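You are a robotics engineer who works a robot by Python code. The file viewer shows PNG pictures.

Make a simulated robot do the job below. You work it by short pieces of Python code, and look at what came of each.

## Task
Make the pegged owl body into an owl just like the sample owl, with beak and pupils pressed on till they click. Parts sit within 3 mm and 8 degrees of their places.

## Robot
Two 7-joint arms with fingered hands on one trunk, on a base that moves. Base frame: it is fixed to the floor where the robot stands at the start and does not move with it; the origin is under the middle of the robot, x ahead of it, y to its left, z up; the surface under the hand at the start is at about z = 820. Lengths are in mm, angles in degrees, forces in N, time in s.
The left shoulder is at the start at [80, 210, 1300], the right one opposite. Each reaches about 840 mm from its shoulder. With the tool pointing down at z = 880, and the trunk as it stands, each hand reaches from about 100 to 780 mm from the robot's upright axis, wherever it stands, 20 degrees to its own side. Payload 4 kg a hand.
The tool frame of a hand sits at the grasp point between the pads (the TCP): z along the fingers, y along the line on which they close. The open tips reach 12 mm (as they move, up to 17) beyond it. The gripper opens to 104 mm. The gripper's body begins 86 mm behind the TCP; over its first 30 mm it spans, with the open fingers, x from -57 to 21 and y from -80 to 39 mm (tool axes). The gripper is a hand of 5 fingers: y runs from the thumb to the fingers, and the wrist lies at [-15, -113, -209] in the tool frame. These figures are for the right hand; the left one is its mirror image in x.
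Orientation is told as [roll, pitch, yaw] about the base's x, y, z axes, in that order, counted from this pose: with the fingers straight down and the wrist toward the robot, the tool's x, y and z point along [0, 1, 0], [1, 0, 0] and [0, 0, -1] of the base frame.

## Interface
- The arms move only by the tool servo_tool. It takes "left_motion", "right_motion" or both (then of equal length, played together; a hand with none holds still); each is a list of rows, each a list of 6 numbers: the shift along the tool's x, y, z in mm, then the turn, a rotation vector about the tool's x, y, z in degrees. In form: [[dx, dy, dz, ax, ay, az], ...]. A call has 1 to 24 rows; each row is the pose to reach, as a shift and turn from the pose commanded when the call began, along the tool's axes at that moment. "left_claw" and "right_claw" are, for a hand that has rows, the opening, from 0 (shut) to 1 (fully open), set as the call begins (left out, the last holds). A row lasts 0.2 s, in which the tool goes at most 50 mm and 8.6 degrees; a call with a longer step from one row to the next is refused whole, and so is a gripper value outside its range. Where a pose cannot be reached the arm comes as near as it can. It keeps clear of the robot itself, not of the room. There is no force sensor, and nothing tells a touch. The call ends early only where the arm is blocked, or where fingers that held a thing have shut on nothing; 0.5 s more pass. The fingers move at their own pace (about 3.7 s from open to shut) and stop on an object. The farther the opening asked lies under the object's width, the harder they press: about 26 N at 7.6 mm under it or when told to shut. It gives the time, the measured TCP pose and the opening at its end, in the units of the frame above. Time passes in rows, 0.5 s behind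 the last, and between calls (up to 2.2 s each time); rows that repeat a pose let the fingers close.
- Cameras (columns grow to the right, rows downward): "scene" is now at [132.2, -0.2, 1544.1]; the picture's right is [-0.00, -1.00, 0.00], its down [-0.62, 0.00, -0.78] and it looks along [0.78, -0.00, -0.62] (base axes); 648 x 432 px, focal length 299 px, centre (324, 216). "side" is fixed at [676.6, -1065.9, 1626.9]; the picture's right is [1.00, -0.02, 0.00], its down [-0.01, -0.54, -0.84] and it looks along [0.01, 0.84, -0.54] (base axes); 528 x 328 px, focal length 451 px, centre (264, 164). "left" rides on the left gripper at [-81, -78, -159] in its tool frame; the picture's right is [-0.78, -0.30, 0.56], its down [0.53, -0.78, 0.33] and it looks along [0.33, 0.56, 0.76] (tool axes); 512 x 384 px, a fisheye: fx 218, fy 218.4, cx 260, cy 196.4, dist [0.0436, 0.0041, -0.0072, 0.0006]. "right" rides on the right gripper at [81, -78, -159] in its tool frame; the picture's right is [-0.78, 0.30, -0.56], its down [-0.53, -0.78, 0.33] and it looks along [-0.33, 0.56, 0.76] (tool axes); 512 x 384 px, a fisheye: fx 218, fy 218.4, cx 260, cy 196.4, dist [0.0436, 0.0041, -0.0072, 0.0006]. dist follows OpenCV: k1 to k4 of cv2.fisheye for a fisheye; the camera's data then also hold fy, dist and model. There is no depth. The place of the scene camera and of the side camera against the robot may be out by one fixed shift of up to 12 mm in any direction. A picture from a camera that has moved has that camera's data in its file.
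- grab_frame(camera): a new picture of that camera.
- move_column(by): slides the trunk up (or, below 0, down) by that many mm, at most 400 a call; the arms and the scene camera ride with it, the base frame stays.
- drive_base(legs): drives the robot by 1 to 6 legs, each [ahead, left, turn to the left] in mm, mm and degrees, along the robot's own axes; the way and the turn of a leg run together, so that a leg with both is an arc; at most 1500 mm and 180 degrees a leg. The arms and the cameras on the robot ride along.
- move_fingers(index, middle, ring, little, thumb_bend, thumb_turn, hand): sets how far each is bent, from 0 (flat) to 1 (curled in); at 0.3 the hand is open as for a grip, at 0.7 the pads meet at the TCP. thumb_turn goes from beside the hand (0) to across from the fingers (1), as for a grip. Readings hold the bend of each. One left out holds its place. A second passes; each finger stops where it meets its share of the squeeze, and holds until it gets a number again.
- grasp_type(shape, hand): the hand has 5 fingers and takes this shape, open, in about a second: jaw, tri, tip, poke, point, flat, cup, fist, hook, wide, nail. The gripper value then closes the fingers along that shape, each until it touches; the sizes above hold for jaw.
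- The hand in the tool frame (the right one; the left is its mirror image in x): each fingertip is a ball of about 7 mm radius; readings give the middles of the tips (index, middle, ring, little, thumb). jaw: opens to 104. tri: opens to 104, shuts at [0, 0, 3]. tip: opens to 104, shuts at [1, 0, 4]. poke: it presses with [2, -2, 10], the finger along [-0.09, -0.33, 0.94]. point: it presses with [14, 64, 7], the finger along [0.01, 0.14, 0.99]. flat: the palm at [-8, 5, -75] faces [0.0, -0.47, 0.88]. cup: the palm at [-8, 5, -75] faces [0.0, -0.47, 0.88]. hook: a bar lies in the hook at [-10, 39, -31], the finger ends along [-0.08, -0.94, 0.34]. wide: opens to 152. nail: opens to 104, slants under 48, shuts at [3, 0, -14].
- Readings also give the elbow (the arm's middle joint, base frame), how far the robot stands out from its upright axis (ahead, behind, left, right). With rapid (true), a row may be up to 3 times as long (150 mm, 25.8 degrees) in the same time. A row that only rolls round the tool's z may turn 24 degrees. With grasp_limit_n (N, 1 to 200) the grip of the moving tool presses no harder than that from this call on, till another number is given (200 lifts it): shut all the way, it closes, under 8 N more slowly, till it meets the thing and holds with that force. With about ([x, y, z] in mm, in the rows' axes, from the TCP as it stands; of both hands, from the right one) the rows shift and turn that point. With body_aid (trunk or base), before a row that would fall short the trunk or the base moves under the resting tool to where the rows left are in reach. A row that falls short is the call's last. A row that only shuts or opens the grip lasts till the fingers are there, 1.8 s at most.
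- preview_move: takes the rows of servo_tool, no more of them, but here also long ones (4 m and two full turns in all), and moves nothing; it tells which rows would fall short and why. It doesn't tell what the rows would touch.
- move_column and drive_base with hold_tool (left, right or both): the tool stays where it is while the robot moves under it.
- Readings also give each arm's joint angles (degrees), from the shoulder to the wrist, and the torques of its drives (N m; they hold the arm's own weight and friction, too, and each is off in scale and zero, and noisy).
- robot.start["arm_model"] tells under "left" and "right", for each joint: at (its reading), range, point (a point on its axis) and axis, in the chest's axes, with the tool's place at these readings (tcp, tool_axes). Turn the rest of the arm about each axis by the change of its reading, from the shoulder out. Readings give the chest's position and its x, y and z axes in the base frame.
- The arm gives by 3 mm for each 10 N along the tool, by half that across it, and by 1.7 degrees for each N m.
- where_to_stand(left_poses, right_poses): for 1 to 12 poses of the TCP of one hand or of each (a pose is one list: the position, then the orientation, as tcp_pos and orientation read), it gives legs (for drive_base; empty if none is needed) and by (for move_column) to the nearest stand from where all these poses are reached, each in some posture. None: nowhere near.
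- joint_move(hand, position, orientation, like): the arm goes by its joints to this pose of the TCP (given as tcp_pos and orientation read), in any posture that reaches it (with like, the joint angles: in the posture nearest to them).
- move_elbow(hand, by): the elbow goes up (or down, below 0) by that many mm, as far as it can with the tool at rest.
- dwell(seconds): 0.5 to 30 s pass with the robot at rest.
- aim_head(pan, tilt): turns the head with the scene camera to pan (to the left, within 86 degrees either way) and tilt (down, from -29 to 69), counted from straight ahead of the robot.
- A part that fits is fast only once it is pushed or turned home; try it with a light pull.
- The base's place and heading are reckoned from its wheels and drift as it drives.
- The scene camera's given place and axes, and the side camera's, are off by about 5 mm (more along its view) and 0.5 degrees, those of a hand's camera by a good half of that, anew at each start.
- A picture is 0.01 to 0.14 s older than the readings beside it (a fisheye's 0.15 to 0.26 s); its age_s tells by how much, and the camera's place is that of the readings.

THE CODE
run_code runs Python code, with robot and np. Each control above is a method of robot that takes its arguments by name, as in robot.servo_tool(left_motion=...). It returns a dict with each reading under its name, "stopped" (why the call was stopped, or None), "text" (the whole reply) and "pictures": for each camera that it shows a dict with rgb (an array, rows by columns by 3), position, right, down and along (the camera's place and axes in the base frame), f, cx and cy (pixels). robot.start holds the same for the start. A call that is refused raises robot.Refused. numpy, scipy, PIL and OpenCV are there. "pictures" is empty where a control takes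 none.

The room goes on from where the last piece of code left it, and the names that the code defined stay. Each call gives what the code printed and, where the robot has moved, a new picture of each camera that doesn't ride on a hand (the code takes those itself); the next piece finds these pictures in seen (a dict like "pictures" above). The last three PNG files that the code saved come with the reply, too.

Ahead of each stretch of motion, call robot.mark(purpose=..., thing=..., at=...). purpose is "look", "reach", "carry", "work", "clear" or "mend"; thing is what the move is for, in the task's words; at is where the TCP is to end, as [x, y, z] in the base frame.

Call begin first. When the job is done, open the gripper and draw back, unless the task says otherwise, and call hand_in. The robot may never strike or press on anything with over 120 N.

Request:
begin()

```text
The code runs in /workdir/runs/start0.
time: 0.0
left_tcp_pos: [522.2, 214.6, 1123.6]
left_orientation: [0.0, 0.1, 0.0]
left_gripper_width: 103.8
left_shape: jaw
left_bend: [0.3, 0.3, 0.3, 0.3, 0.3, 0.97]
left_fingertips: [[-6.1, 58.4, 3.1], [11.5, 59.3, 3.9], [27.5, 59.8, -0.1], [42.7, 57.1, -18.8], [0.0, -59.5, 1.5]]
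left_joint angles: [6.8, 42.9, -4.1, 106.2, 4.9, -111.8, 0.4]
left_joint torques: [0.57, 11.02, 0.73, 3.03, -0.21, 0.82, 0.11]
left_elbow: [268.9, 233.3, 1067.5]
right_tcp_pos: [433.4, -207.3, 1080.3]
right_orientation: [0.1, 0.1, 0.0]
right_gripper_width: 103.8
right_shape: jaw
right_bend: [0.3, 0.3, 0.3, 0.3, 0.3, 0.97]
right_fingertips: [[5.9, 57.5, 2.7], [-10.5, 59.2, 3.3], [-28.5, 59.1, 0.1], [-42.8, 56.9, -18.7], [0.3, -58.5, 2.3]]
right_joint angles: [8.0, 25.1, -5.7, 125.8, 4.0, -113.7, 0.8]
right_joint torques: [0.47, 11.33, 0.3, 3.19, 0.01, 1.03, 0.07]
right_elbow: [186.6, -225.3, 1022.0]
trunk travel left (down, up): [-675.0, 165.0]
robot x, y, heading: [0.8, 1.5, 0.4]
stands out: [599.0, 270.0, 282.0, 283.0]
chest position: [3.7, -0.0, 1301.2]
chest axes: [[1.0, 0.0, -0.0025], [0.0, 1.0, 0.0], [0.0025, 0.0, 1.0]]
head pan, tilt: [-0.1, 38.2]
at 0 s; pictures: scene, side
```

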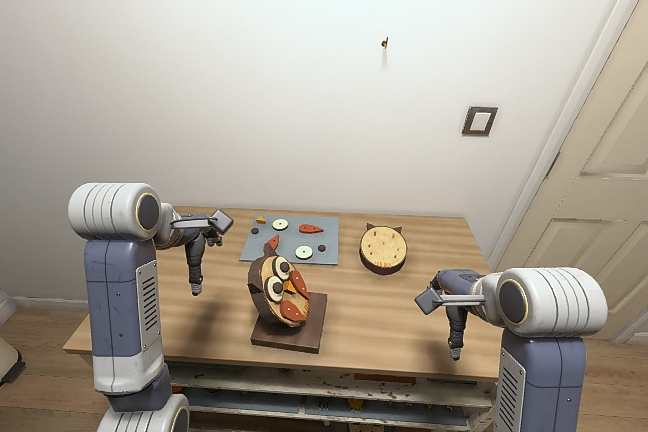

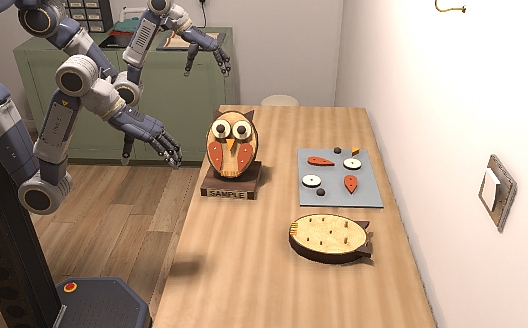

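```python
from PIL import Image
import cv2, json
print(robot.start.keys())
P={}
for c in ['scene','side','left','right']:
    r=robot.grab_frame(camera=c)
    P[c]=r['pictures'][c]
    print(c,{k:(v if k!='rgb' else v.shape) for k,v in P[c].items()})
def crop(p,box,s,name):
    im=Image.fromarray(p['rgb'] if isinstance(p,dict) else p).crop(box)
    im=im.resize((im.width*s,im.height*s),Image.BICUBIC); im.save(name)
crop(P['scene'],(225,200,425,360),6,'a.png')
crop(P['side'],(190,95,400,275),6,'b.png')
Image.fromarray(np.hstack([P['left']['rgb'],P['right']['rgb']])).save('c.png')
print(robot.start['arm_model'])
```

```text
dict_keys(['stopped', 'text', 'time', 'left_tcp_pos', 'left_orientation', 'left_gripper_width', 'left_shape', 'left_bend', 'left_fingertips', 'left_joint angles', 'left_joint torques', 'left_elbow', 'right_tcp_pos', 'right_orientation', 'right_gripper_width', 'right_shape', 'right_bend', 'right_fingertips', 'right_joint angles', 'right_joint torques', 'right_elbow', 'trunk travel left (down, up)', 'robot x, y, heading', 'stands out', 'chest position', 'chest axes', 'head pan, tilt', 'pictures', 'arm_model'])
scene {'position': array([ 1.3220e+02, -2.0000e-01,  1.5441e+03]), 'right': array([-0.0021, -1.    ,  0.    ]), 'down': array([-0.6201,  0.0013, -0.7845]), 'along': array([ 0.7845, -0.0017, -0.6201]), 'f': 299.3, 'cx': 324.0, 'cy': 216.0, 'age_s': 0.026, 'rgb': (432, 648, 3)}
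side {'position': array([  676.6, -1065.9,  1626.9]), 'right': array([ 0.9999, -0.0164,  0.    ]), 'down': array([-0.0088, -0.5364, -0.8439]), 'along': array([ 0.0138,  0.8438, -0.5365]), 'f': 450.6, 'cx': 264.0, 'cy': 164.0, 'age_s': 0.04, 'rgb': (328, 528, 3)}
left {'position': array([ 446.4,  133.7, 1283.6]), 'right': array([-0.2959, -0.7769, -0.5558]), 'down': array([-0.7775,  0.5339, -0.3324]), 'along': array([ 0.555 ,  0.3337, -0.762 ]), 'f': 218.0, 'cx': 260.0, 'cy': 196.4, 'fy': 218.4, 'dist': array([ 0.0436,  0.0041, -0.0072,  0.0006]), 'model': 'fisheye', 'age_s': 0.168, 'rgb': (384, 512, 3)}
right {'position': array([ 356.3, -125.8, 1239.8]), 'right': array([ 0.2969, -0.7757,  0.557 ]), 'down': array([-0.7768, -0.5354, -0.3316]), 'along': array([ 0.5554, -0.3342, -0.7615]), 'f': 218.0, 'cx': 260.0, 'cy': 196.4, 'fy': 218.4, 'dist': array([ 0.0436,  0.0041, -0.0072,  0.0006]), 'model': 'fisheye', 'age_s': 0.206, 'rgb': (384, 512, 3)}
{'left': {'at': [6.8, 42.92, -4.08, 106.17, 4.86, -111.84, 0.45], 'range': [[-107.0, 107.0], [-66.0, 124.0], [-147.0, 147.0], [2.0, 147.0], [-164.0, 164.0], [-115.0, 115.0], [-172.0, 172.0]], 'point': [[76.6, 210.0, 70.3], [76.8, 210.0, 0.3], [137.8, 217.2, -65.5], [265.6, 233.8, -232.5], [297.8, 231.5, -139.9], [402.7, 230.0, 35.0], [445.1, 230.0, -20.7]], 'axis': [[-0.0025, 0.0, 1.0], [0.1183, -0.993, 0.0003], [-0.678, -0.0806, 0.7306], [0.0664, -0.9966, -0.0483], [-0.5143, 0.0073, -0.8576], [-0.0063, -1.0, -0.0047], [-0.6048, 0.0, 0.7964]], 'slides': [False, False, False, False, False, False, False], 'tcp': [517.0, 215.0, -173.8], 'tool_axes': [[0.0, 1.0, 0.0], [1.0, 0.0, 0.0037], [0.0037, 0.0, -1.0]]}, 'right': {'at': [8.03, 25.15, -5.67, 125.81, 4.0, -113.69, 0.75], 'range': [[-107.0, 107.0], [-66.0, 124.0], [-147.0, 147.0], [2.0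, 147.0], [-164.0, 164.0], [-115.0, 115.0], [-172.0, 172.0]], 'point': [[76.6, -210.0, 70.3], [76.8, -210.0, 0.3], [114.9, -215.4, -81.1], [185.6, -227.3, -279.5], [214.8, -224.8, -185.9], [314.0, -222.4, -7.6], [356.3, -222.4, -63.4]], 'axis': [[0.0025, 0.0, -1.0], [-0.1396, -0.9902, -0.0004], [0.423, -0.0593, -0.9042], [-0.0505, -0.9978, 0.0418], [0.4862, 0.012, 0.8738], [0.0105, -0.9999, 0.0079], [0.6049, 0.0, -0.7963]], 'slides': [False, False, False, False, False, False, False], 'tcp': [428.3, -207.4, -216.4], 'tool_axes': [[0.0, 1.0, 0.0], [1.0, 0.0, 0.0039], [0.0039, 0.0, -1.0]]}}
at 0 s; pictures: a.png, b.png, c.png
```

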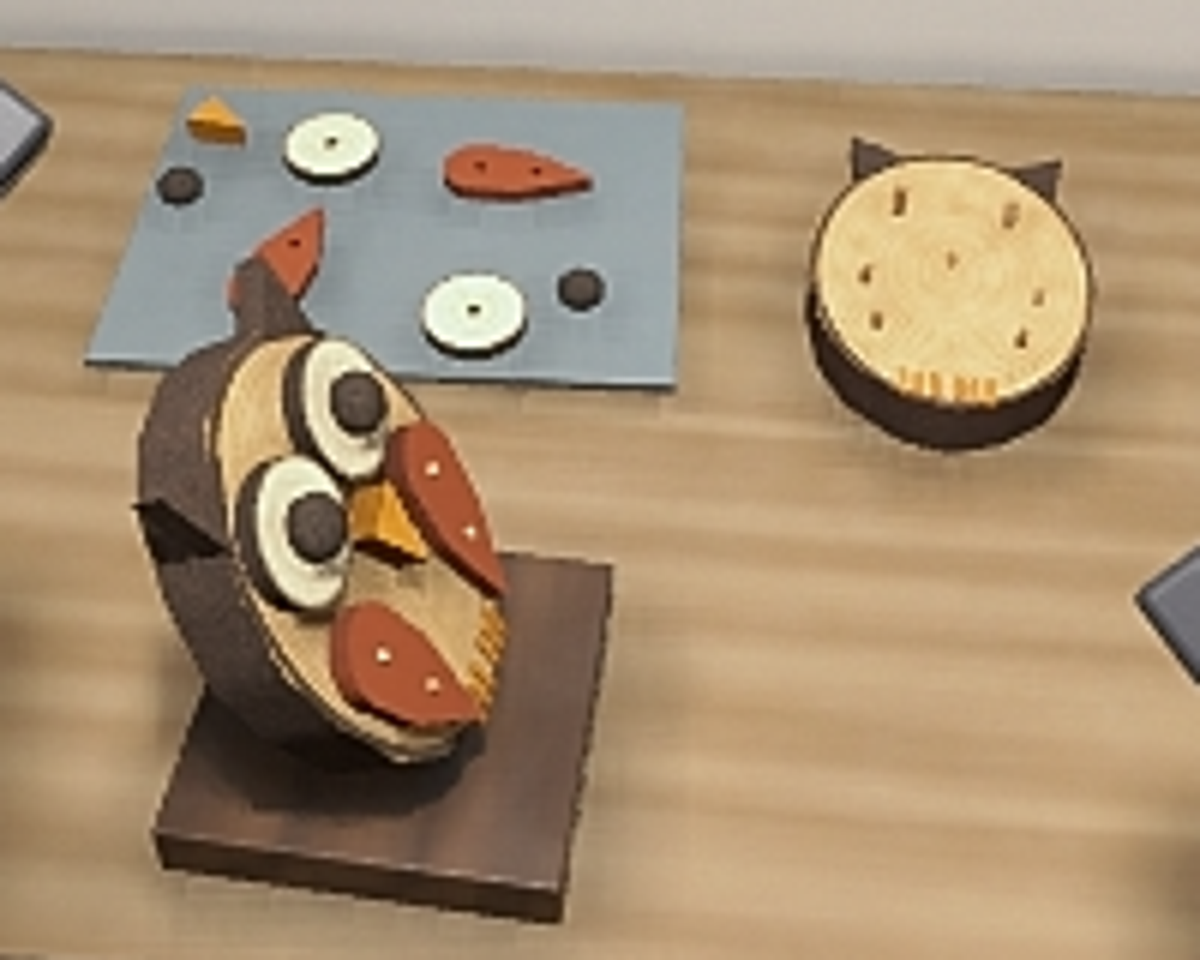

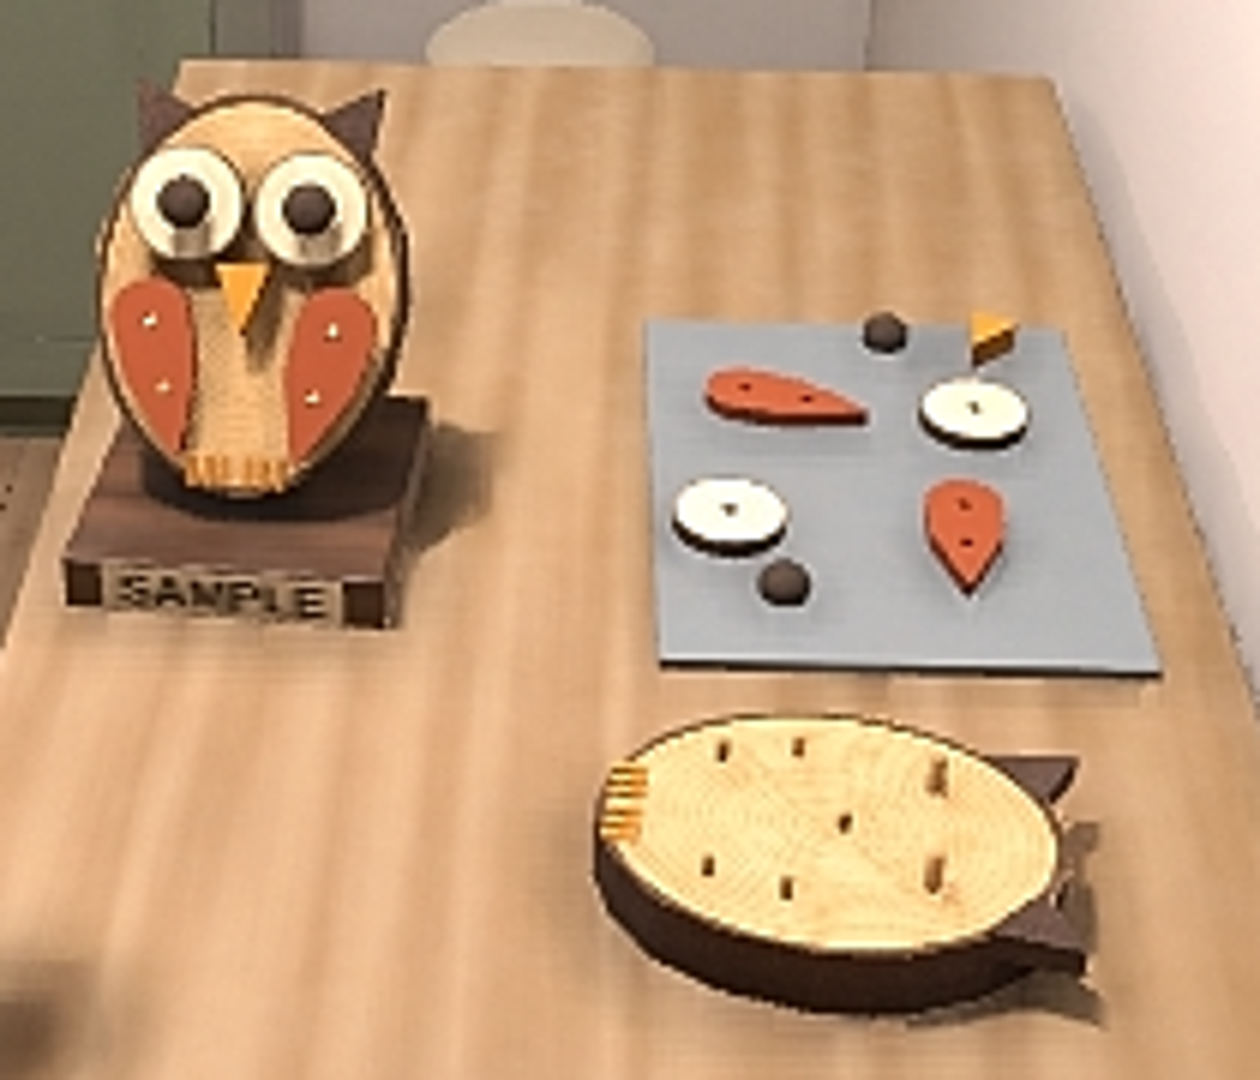

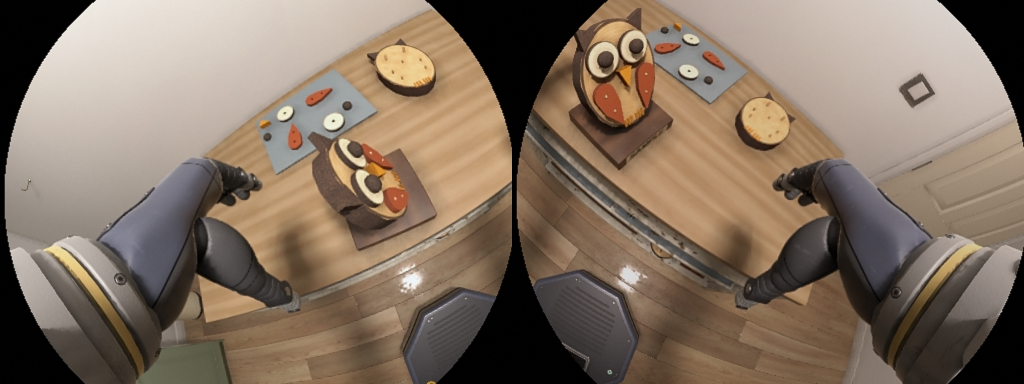

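```python
from scipy.spatial.transform import Rotation as Rot
np.set_printoptions(precision=1,suppress=True)
def ray(p,u,v):
    x=(u-p['cx'])/p['f']; y=(v-p['cy'])/p.get('fy',p['f'])
    if p.get('model')=='fisheye':
        td=np.hypot(x,y); k=p['dist']; t=td
        for i in range(20):
            t=t-(t*(1+k[0]*t**2+k[1]*t**4+k[2]*t**6+k[3]*t**8)-td)/(1+3*k[0]*t**2+5*k[1]*t**4+7*k[2]*t**6+9*k[3]*t**8)
        s=np.sin(t)/max(td,1e-9); d=np.array([x*s,y*s,np.cos(t)])
    else: d=np.array([x,y,1.]); d/=np.linalg.norm(d)
    return np.array(p['position'],float), d[0]*np.array(p['right'])+d[1]*np.array(p['down'])+d[2]*np.array(p['along'])
def proj(p,X):
    X=np.asarray(X,float); D=X-np.array(p['position'])
    x=D@np.array(p['right']);y=D@np.array(p['down']);z=D@np.array(p['along'])
    if p.get('model')=='fisheye':
        r=np.hypot(x,y);t=np.arctan2(r,z);k=p['dist']
        td=t*(1+k[0]*t**2+k[1]*t**4+k[2]*t**6+k[3]*t**8); s=td/np.maximum(r,1e-9)
        return np.stack([p['cx']+p['f']*x*s,p['cy']+p['fy']*y*s],-1)
    return np.stack([p['cx']+p['f']*x/z,p['cy']+p['f']*y/z],-1)
def onz(p,u,v,z):
    o,d=ray(p,u,v); return o+d*(z-o[2])/d[2]
def tri(obs):
    A=np.zeros((3,3));b=np.zeros(3);rs=[]
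    for p,u,v in obs:
        o,d=ray(p,u,v);M=np.eye(3)-np.outer(d,d);A+=M;b+=M@o;rs.append((o,M))
    X=np.linalg.solve(A,b); return X,[round(float(np.linalg.norm(M@(X-o))),1) for o,M in rs]
def sc(x,y): return (P['scene'],225+(x+.5)/6-.5,200+(y+.5)/6-.5)
def sd(x,y): return (P['side'],190+(x+.5)/6-.5,95+(y+.5)/6-.5)
pts={'eyeA':((331,143),(974,407)),'eyeB':((474,310),(729,509)),'pupA':((180,185),(884,331)),'pupB':((581,288),(784,582)),
'wingA1':((481,166),(964,503)),'wingA2':((536,171),(967,542)),'wingAtip':((592,181),(968,590)),'wingB2':((294,243),(807,398)),'wingBtip':((322,209),(868,411)),
'beak':((215,113),(990,325)),'pegEL':((900,188),(938,760)),'pegER':((1013,203),(936,857)),'pegB':((952,257),(845,818)),
'pegL1':((866,268),(798,740)),'pegL2':((877,314),(723,744)),'pegR1':((1039,292),(786,880)),'pegR2':((1022,333),(709,858)),
'mat1':((86,358),(645,320)),'mat2':((675,384),(660,661)),'mat3':((683,103),(1160,668)),'mat4':((187,88),(1060,330)),
'st1':((562,886),(390,572)),'st2':((612,566),(427,398)),'st0':((562,886),(66,560)),'st3':((612,566),(392,578)),'earS1':((137,503),(139,82)),'earS2':((255,255),(385,90))}
for k,(a,b) in pts.items():
    X,e=tri([sc(*a),sd(*b)]); print(k,X,e)
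crop(P['left'],(240,20,460,260),5,'a.png')
crop(P['right'],(40,0,300,180),5,'b.png')
```

```text
eyeA [978.9 161.6 845.5] [4.2, 4.2]
eyeB [836.2  67.1 845.1] [4.5, 4.5]
pupA [943.8 248.  842.3] [4.2, 4.2]
pupB [857.3   8.6 841.3] [4.6, 4.6]
wingA1 [956.7  69.  846.1] [4.4, 4.4]
wingA2 [952.5  35.8 845.4] [4.2, 4.2]
wingAtip [947.7   2.1 840.9] [3.7, 3.7]
wingB2 [890.  172.7 845.2] [4.3, 4.3]
wingBtip [921.2 160.7 843.7] [4.7, 4.7]
beak [1000.3  235.2  852.6] [4.8, 4.8]
pegEL [ 899.3 -171.8  877.9] [4.2, 4.2]
pegER [ 887.6 -233.3  877.5] [4.7, 4.7]
pegB [ 856.3 -195.5  865.9] [4.9, 4.9]
pegL1 [ 842.9 -146.6  869.4] [4.0, 4.0]
pegL2 [ 809.5 -148.2  868.5] [4.6, 4.6]
pegR1 [ 825.9 -236.8  869. ] [5.0, 5.0]
pegR2 [ 795.8 -222.1  868.4] [4.9, 4.9]
mat1 [810.4 276.  834.5] [4.2, 4.2]
mat2 [792.5 -41.9 832.7] [4.2, 4.2]
mat3 [1028.9  -55.8  836.2] [3.9, 3.9]
mat4 [1048.6  263.4  833.3] [3.7, 3.7]
st1 [608.8  37.3 786.1] [68.9, 68.9]
st2 [653.    6.8 921.8] [42.9, 42.9]
st0 [503.9  15.  854.8] [5.0, 5.0]
st3 [662.1  -5.6 854.3] [7.5, 7.5]
earS1 [ 541.5  161.6 1043. ] [2.9, 2.9]
earS2 [ 663.9  137.7 1048.1] [3.8, 3.8]
at 0 s; pictures: a.png, b.png
```

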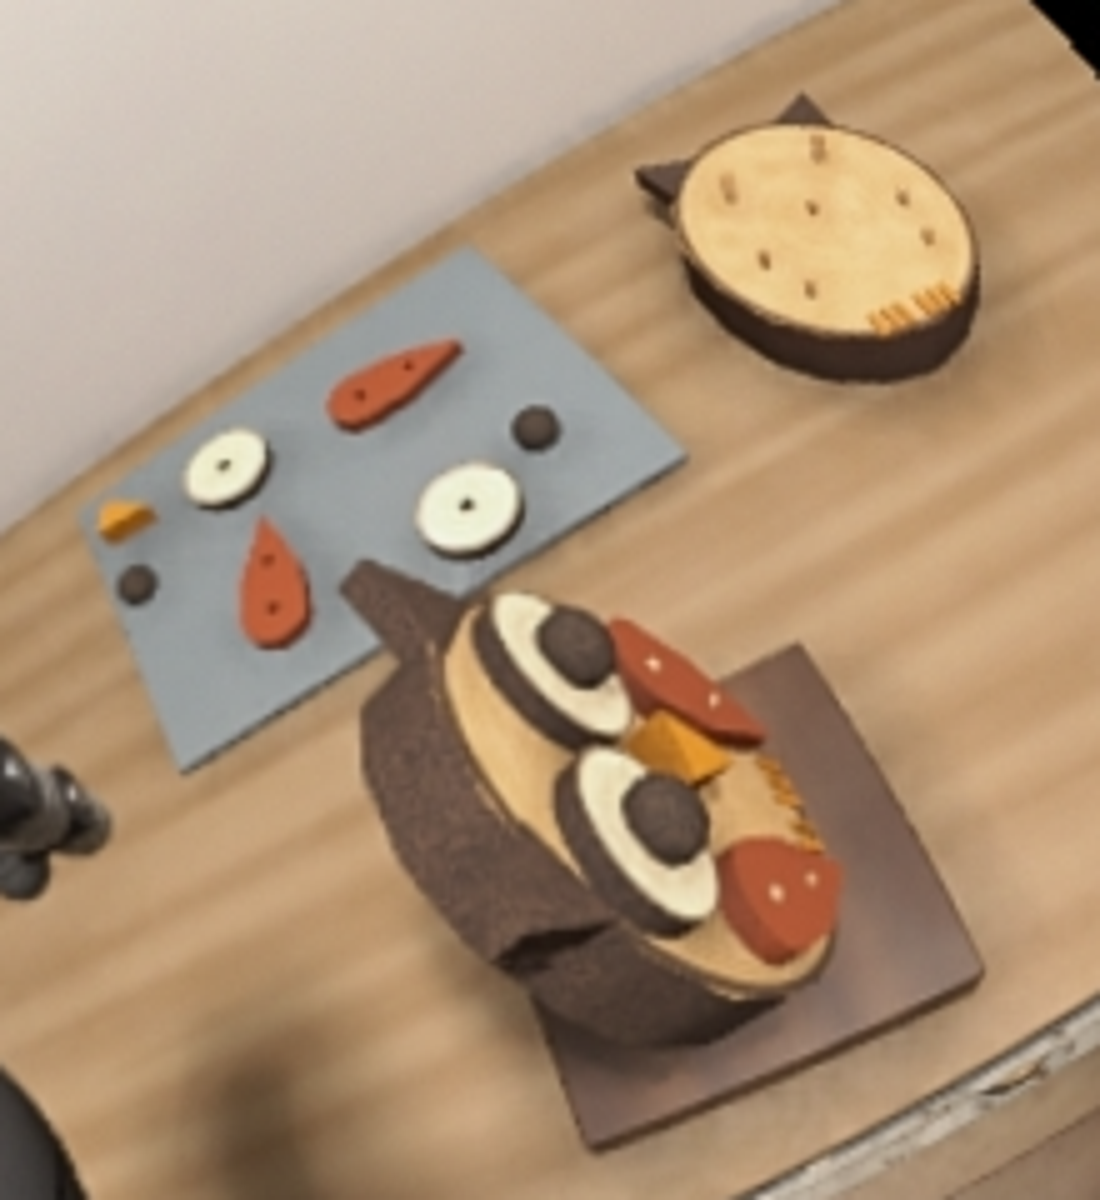

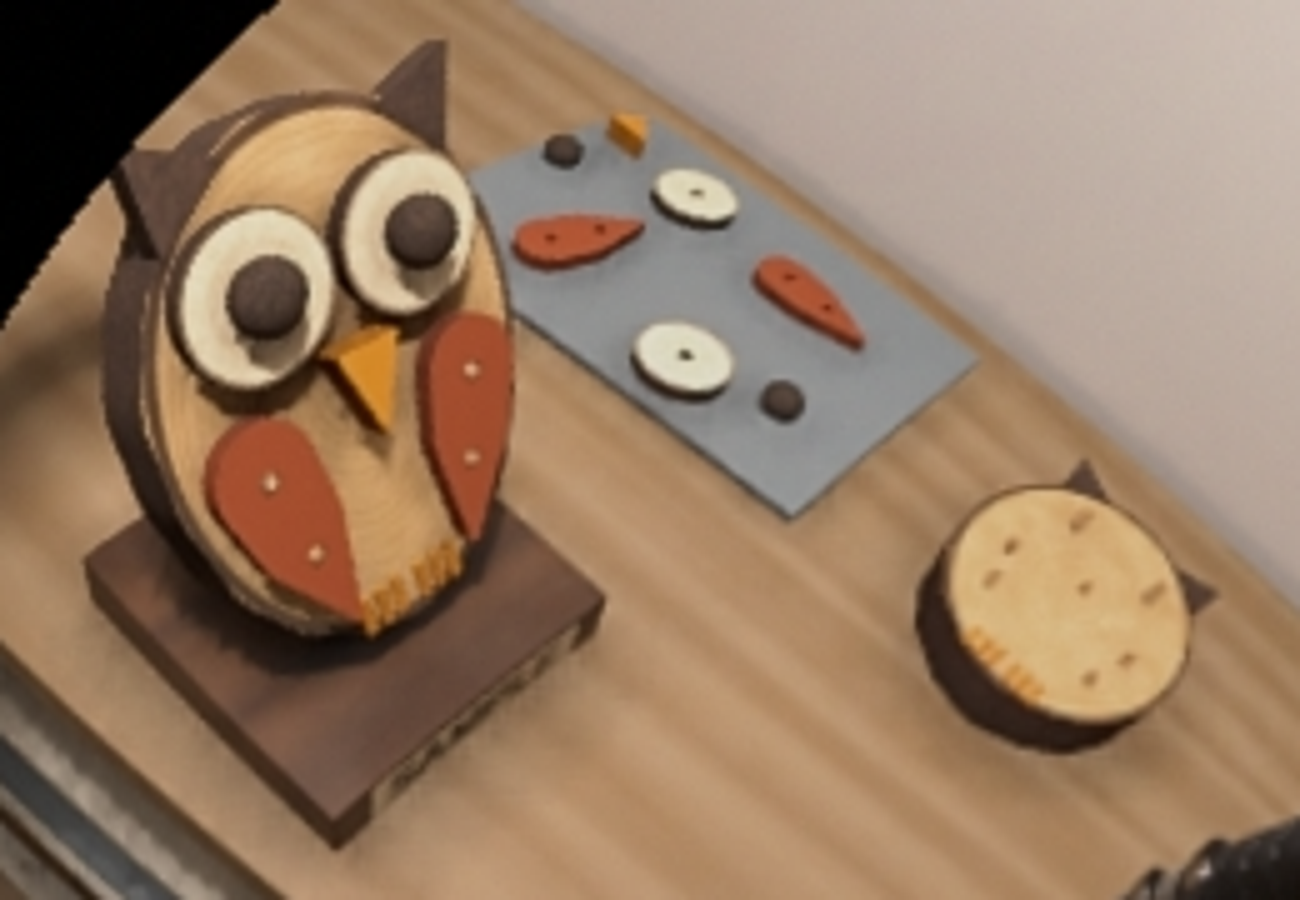

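```python
def lf(x,y): return (P['left'],240+(x+.5)/5-.5,20+(y+.5)/5-.5)
def rt(x,y): return (P['right'],40+(x+.5)/5-.5,0+(y+.5)/5-.5)
pts2={'eyeA':((224,466),(696,192)),'eyeB':((466,505),(685,355)),'pupA':((137,584),(563,151)),'pupB':((536,427),(782,400)),
'wingA1':((361,395),(790,277)),'wingA2':((408,366),(827,307)),'wingB2':((268,559),(599,229)),'wingB1':((272,608),(550,238)),
'mat2':((688,457),(791,518)),'mat3':((468,246),(980,359)),'pegB':((812,206),(1086,586)),'pegEL':((727,176),(1089,513)),'pegER':((819,137),(1163,587))}
for k,(a,b) in pts2.items():
    X,e=tri([lf(*a),rt(*b)]); print(k,X,e, tri([lf(*a),rt(*b),sc(*pts[k][0]),sd(*pts[k][1])]) if k in pts else '')
for u,v in [(63,348),(200,360),(495,376),(465,217),(180,206)]: print(onz(P['scene'],u,v,825))
for u,v in [(152,327),(200,170),(220,105),(365,108),(435,327)]: print(onz(P['side'],u,v,825))
crop(P['scene'],(0,280,648,432),2,'a.png')
crop(P['side'],(0,0,264,328),4,'b.png')
Image.fromarray(np.hstack([P['left']['rgb'][150:,200:],P['right']['rgb'][150:,:312]])).resize((624*3,234*3),Image.BICUBIC).save('c.png')
```

```text
eyeA [968.  152.  847.5] [1.1, 1.1] (array([976. , 156.6, 845.1]), [5.5, 3.4, 3.7, 7.8])
eyeB [831.1  59.5 845.5] [1.4, 1.4] (array([833.8,  62.5, 845.7]), [4.0, 3.6, 4.0, 7.3])
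pupA [935.4 235.8 842.2] [1.4, 1.4] (array([941.1, 241.6, 841.6]), [6.1, 4.5, 4.8, 8.4])
pupB [848.4   2.6 844.4] [1.7, 1.7] (array([854.4,   4.9, 841.9]), [4.4, 3.3, 3.3, 7.5])
wingA1 [946.2  61.5 847.9] [1.0, 1.0] (array([953.7,  64.7, 845.7]), [5.2, 3.3, 3.2, 8.0])
wingA2 [940.9  29.6 849.2] [1.4, 1.4] (array([949.6,  32.1, 845.5]), [4.9, 3.0, 3.0, 7.2])
wingB2 [881.5 161.9 846.7] [1.6, 1.6] (array([887.1, 166.8, 845.3]), [5.6, 4.0, 4.6, 8.0])
wingB1 [852.  174.9 844.6] [1.3, 1.3] 
mat2 [783.8 -46.8 835.4] [0.9, 0.9] (array([789.3, -45.1, 833.1]), [4.4, 3.0, 2.4, 7.4])
mat3 [1016.9  -59.6  836.6] [1.4, 1.4] (array([1025.9,  -58.3,  834.6]), [4.9, 4.1, 1.3, 7.8])
pegB [ 846.  -195.6  868.9] [2.0, 2.0] (array([ 853.6, -196.8,  865.4]), [3.9, 3.8, 2.3, 7.7])
pegEL [ 887.9 -173.7  880.1] [2.3, 2.3] (array([ 896.1, -174. ,  877.3]), [4.5, 4.5, 1.6, 7.6])
pegER [ 874.5 -232.1  881. ] [1.9, 1.9] (array([ 884.6, -234.6,  876.6]), [4.7, 4.1, 1.7, 7.9])
[513.9 648.1 825. ]
[483.3 297.7 825. ]
[ 444.8 -396.1  825. ]
[1034.6 -546.2  825. ]
[1108.4  580.2  825. ]
[ 450. -443.  825.]
[488.7 162.4 825. ]
[521.  657.7 825. ]
[1120.7  618.8  825. ]
[1048.2 -452.8  825. ]
at 0 s; pictures: a.png, b.png, c.png
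```

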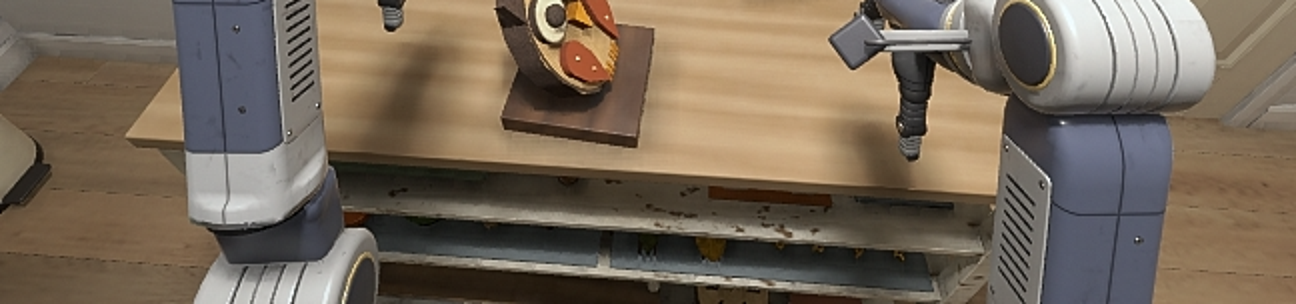

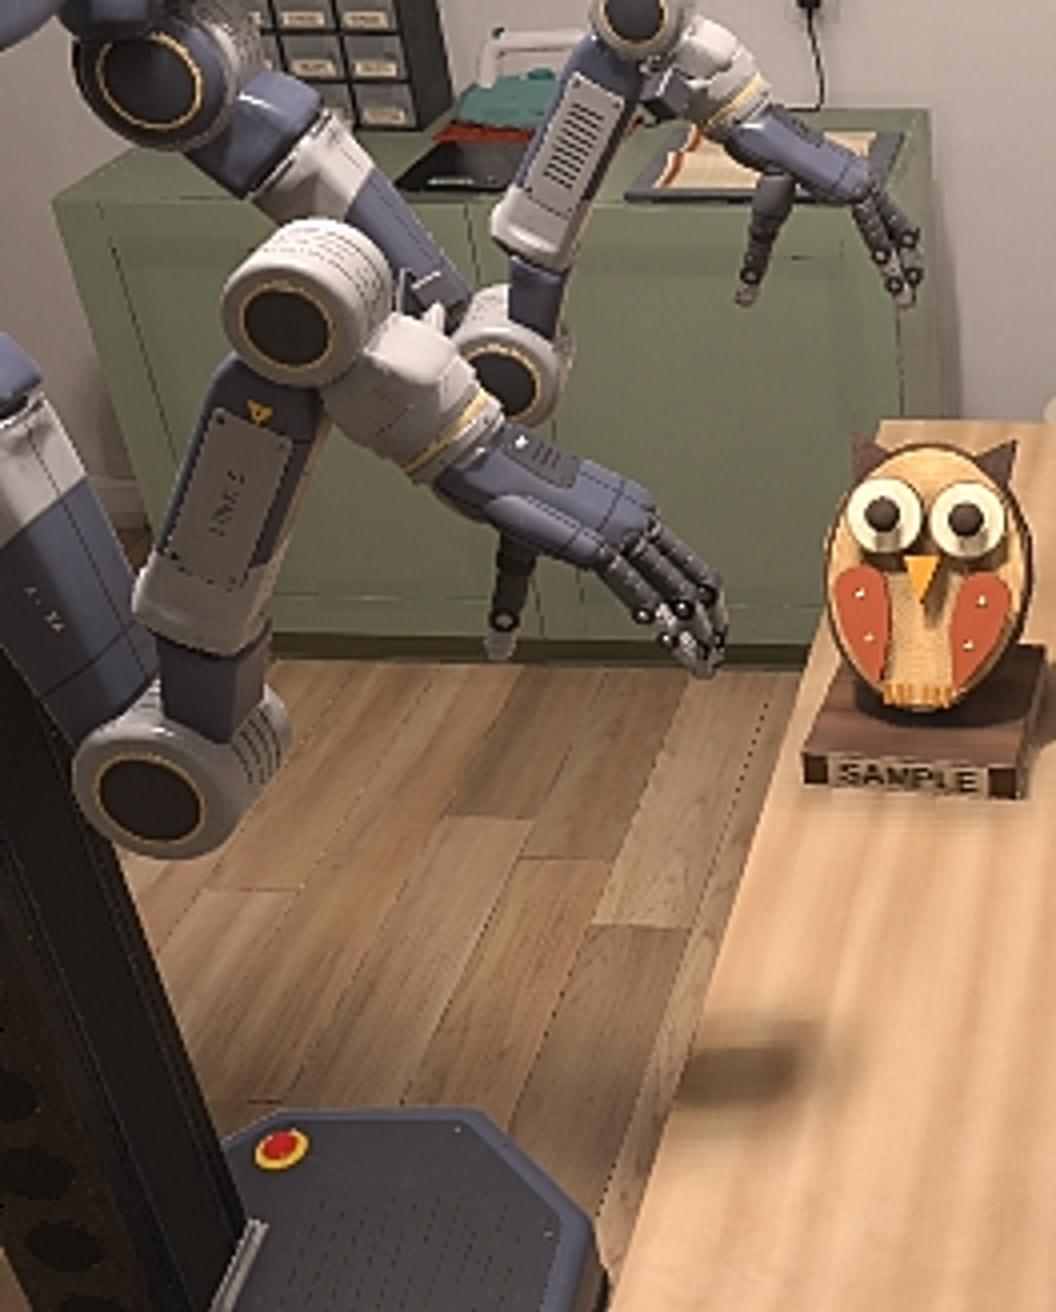

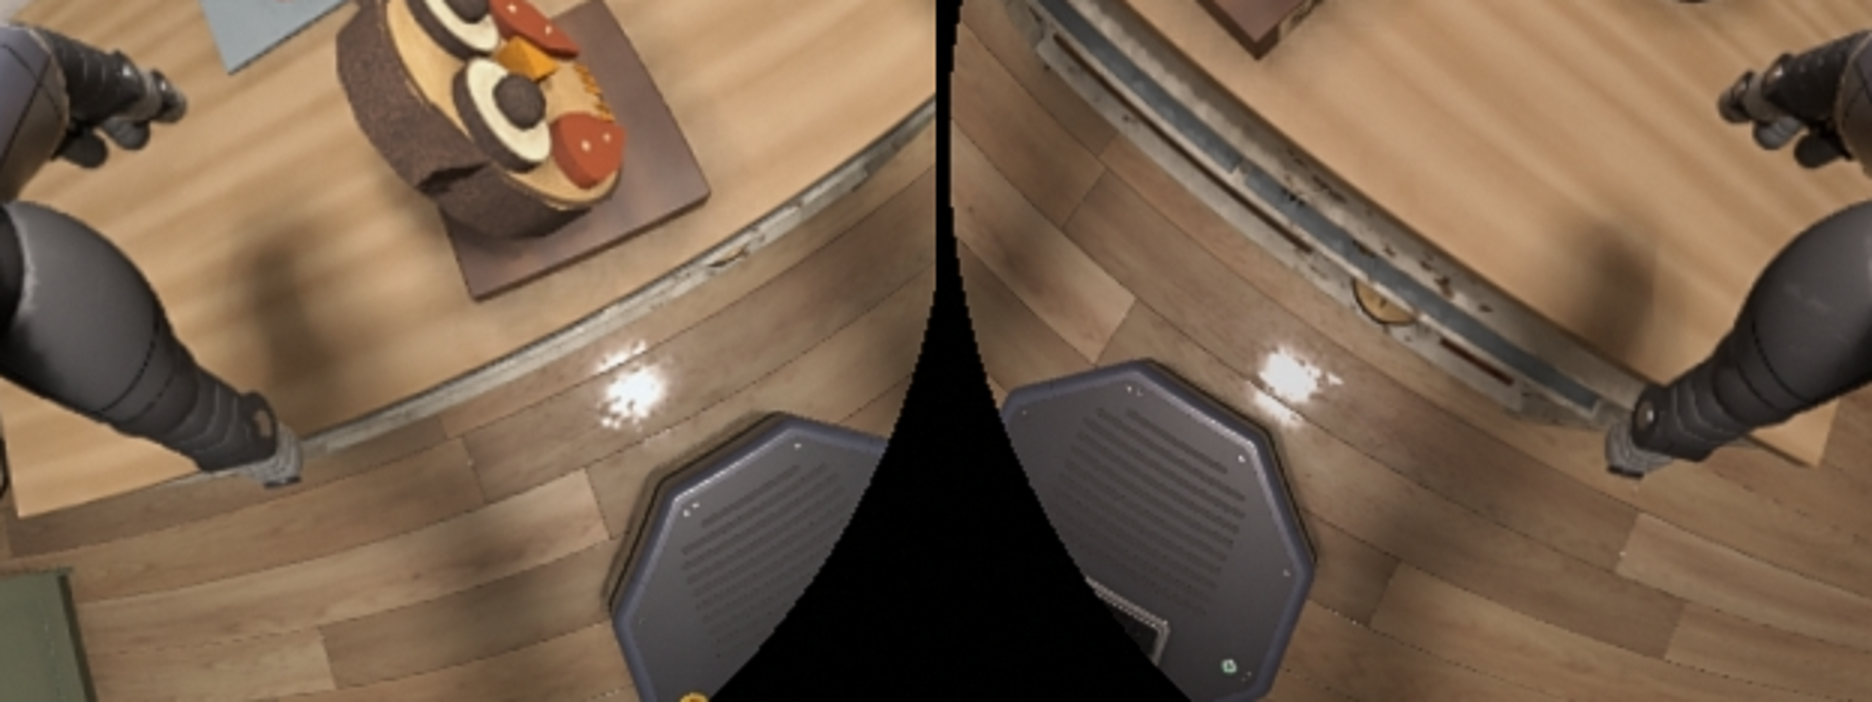

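```python
def l3(x,y): return (P['left'],200+x/3,150+y/3)
def r3(x,y): return (P['right'],(x-936)/3,150+y/3)
def s4(x,y): return (P['side'],x/4,y/4)
print(tri([l3(797,446),r3(1133,391)]))
print(tri([l3(782,417),r3(1143,363)]))
print(tri([l3(778,411),r3(1150,359)]))
print(tri([r3(1242,458),s4(549,1235)]), tri([r3(1133,391),s4(549,1235)]))
# shelf edges: planes from the scene picture with rays from the right camera
def s2(x,y): return (P['scene'],x/2,280+y/2)
for name,a,b in [('sh1',(400,196),(960,240)),('sh2',(400,266),(880,299))]:
    o,d1=ray(*s2(*a));_,d2=ray(*s2(*b));n=np.cross(d1,d2)
    for z in [700,600,500,400,300,200,100]:
        print(name,z,onz(*s2(*a),z),onz(*s2(*b),z))
print(tri([l3(725,257),r3(1380,303)]))
print(onz(*r3(1380,322),100),onz(*r3(1520,412),100),onz(*r3(1045,62),100),onz(*r3(1045,62),0))
crop(P['right'],(0,110,320,330),5,'a.png')
crop(P['scene'],(150,350,520,432),4,'b.png')
print(robot.where_to_stand(left_poses=[[995,228,850,0,0,0],[940,240,845,0,0,0],[850,-196,880,0,0,-30]],right_poses=[[850,-196,880,0,0,0],[950,60,845,0,0,20]]))
```

```text
(array([285.2,  -4.6, 650.2]), [13.0, 13.0])
(array([312.3,  -2.4, 654. ]), [16.0, 16.0])
(array([317.1,  -3.7, 643.8]), [15.9, 15.9])
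(array([265.1, -91.3, 459.3]), [20.6, 20.6]) (array([216.4,  83.3, 253.4]), [0.8, 0.8])
sh1 700 [495.6 333.7 700. ] [ 440.2 -400.   700. ]
sh1 600 [538.6 373.3 600. ] [ 476.6 -447.3  600. ]
sh1 500 [581.7 412.9 500. ] [ 513.1 -494.7  500. ]
sh1 400 [624.7 452.4 400. ] [ 549.6 -542.1  400. ]
sh1 300 [667.8 492.  300. ] [ 586.1 -589.4  300. ]
sh1 200 [710.8 531.5 200. ] [ 622.6 -636.8  200. ]
sh1 100 [753.9 571.1 100. ] [ 659.1 -684.2  100. ]
sh2 700 [412.4 306.9 700. ] [ 376.4 -278.1  700. ]
sh2 600 [445.6 343.3 600. ] [ 405.4 -311.   600. ]
sh2 500 [478.8 379.7 500. ] [ 434.3 -343.9  500. ]
sh2 400 [512. 416. 400.] [ 463.2 -376.8  400. ]
sh2 300 [545.1 452.4 300. ] [ 492.2 -409.7  300. ]
sh2 200 [578.3 488.8 200. ] [ 521.1 -442.7  200. ]
sh2 100 [611.5 525.2 100. ] [ 550.1 -475.6  100. ]
(array([ 504.2, -160.1,  166.2]), [10.6, 10.6])
[ 496.1 -181.1  100. ] [ 469.7 -463.9  100. ] [532.2 564.8 100. ] [547.6 625.4   0. ]
{'stopped': None, 'text': 'legs: None\nby: None', 'legs': None, 'by': None, 'pictures': {}}
at 0 s; pictures: scene, side, a.png, b.png
```

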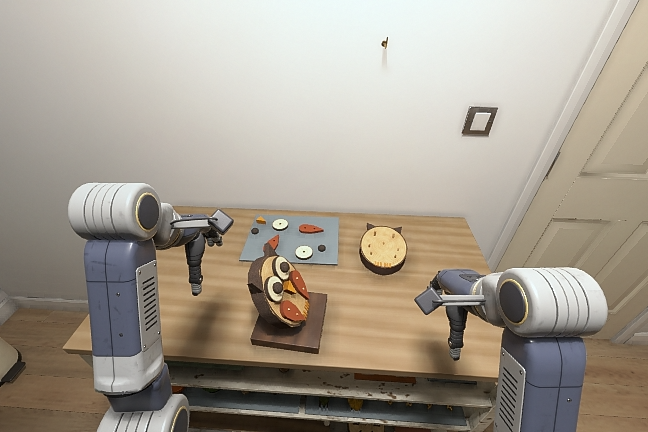

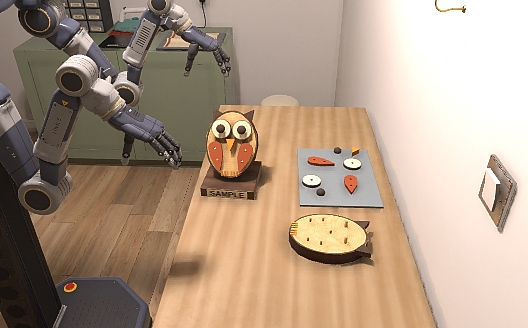

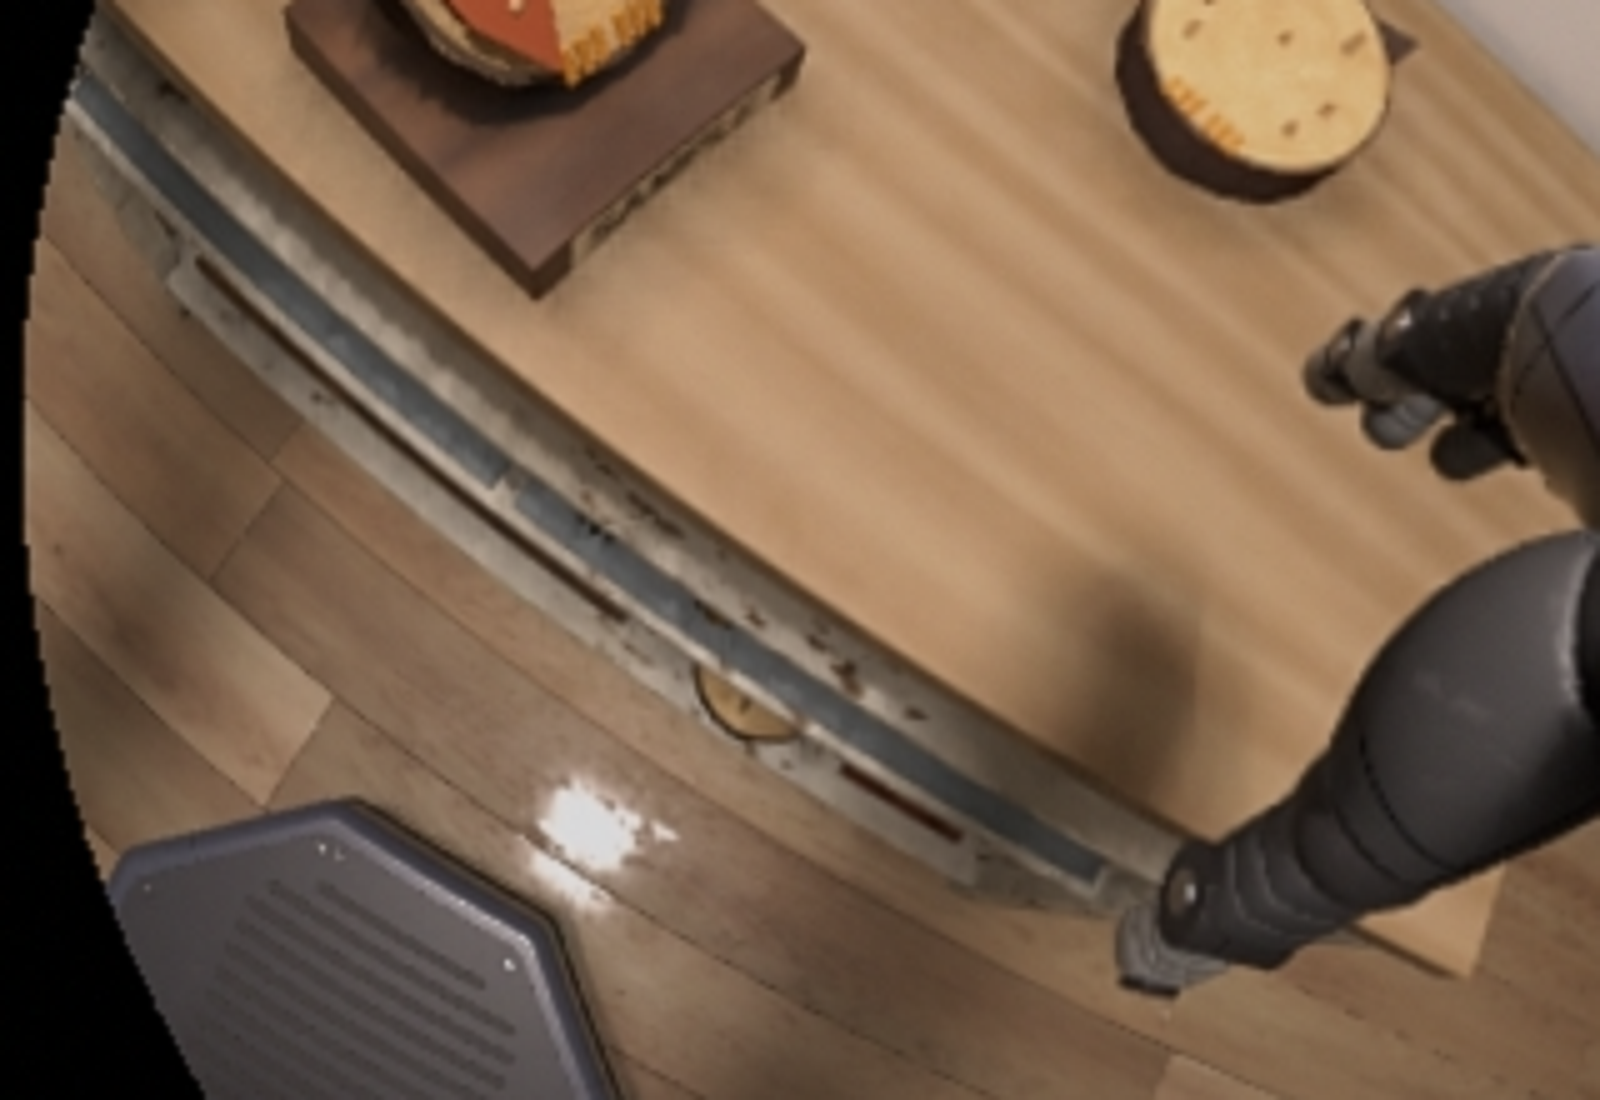

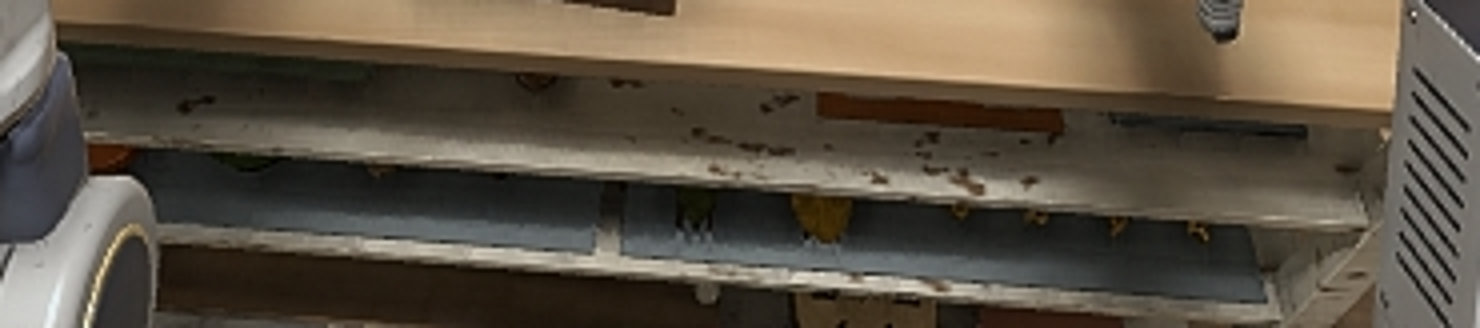

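```python
def r5(x,y): return (P['right'],x/5,110+y/5)
for q in [(120,860),(358,798),(548,915),(620,1090)]: 
    X=onz(*r5(*q),235); print('base',X,np.hypot(*X[:2]))
for q in [(778,412),(660,485),(610,607)]: 
    X=onz(*l3(*q),235); print('baseL',X,np.hypot(*X[:2]))
for q in [(1316,565),(1275,700)]: 
    X=onz(*r3(*q),235); print('baseR',X,np.hypot(*X[:2]))
print('cab',onz(P['side'],150,165,0),onz(P['side'],70,165,0))
crop(P['scene'],(250,210,275,235),24,'a.png')
crop(P['side'],(343,139,368,164),24,'b.png')
crop(P['left'],(252,112,277,137),24,'c.png')
crop(P['right'],(153,14,178,39),24,'d.png')
Image.fromarray(np.vstack([np.hstack([np.array(Image.open(f)) for f in ff]) for ff in (['a.png','b.png'],['c.png','d.png'])])).save('e.png')
import os
for f in 'abcd': os.remove(f+'.png')
r=robot.preview_move(right_motion=[[0,200,0,0,0,0],[0,250,100,0,0,40]]); print(r)
```

```text
base [100.9 243.6 235. ] 263.66649442999153
base [264.9  85.4 235. ] 278.2973728787952
base [264.5 -98.5 235. ] 282.2651189890444
base [ 159.4 -212.1  235. ] 265.2724572187873
baseL [259.2 -95.6 235. ] 276.2378274820815
baseL [257.4 100.5 235. ] 276.31711725142486
baseL [123.8 233.2 235. ] 264.0186323981944
baseR [ 123.  -238.9  235. ] 268.6989166991004
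baseR [ -94.9 -255.2  235. ] 272.27556850913254
cab [ -46.2 1492.9    0. ] [-582.7 1501.7    0. ]
{'stopped': None, 'text': 'every row is in reach\nright fingertips at the last pose, as now bent (base frame): [[731.0, -240.0, 979.0], [721.0, -254.0, 978.0], [710.0, -267.0, 982.0], [698.0, -277.0, 1001.0], [637.0, -169.0, 980.0]]', 'every row is in reach': '', 'right fingertips at the last pose, as now bent (base frame)': [[731.0, -240.0, 979.0], [721.0, -254.0, 978.0], [710.0, -267.0, 982.0], [698.0, -277.0, 1001.0], [637.0, -169.0, 980.0]], 'pictures': {}}
at 0 s; pictures: scene, side, e.png
```

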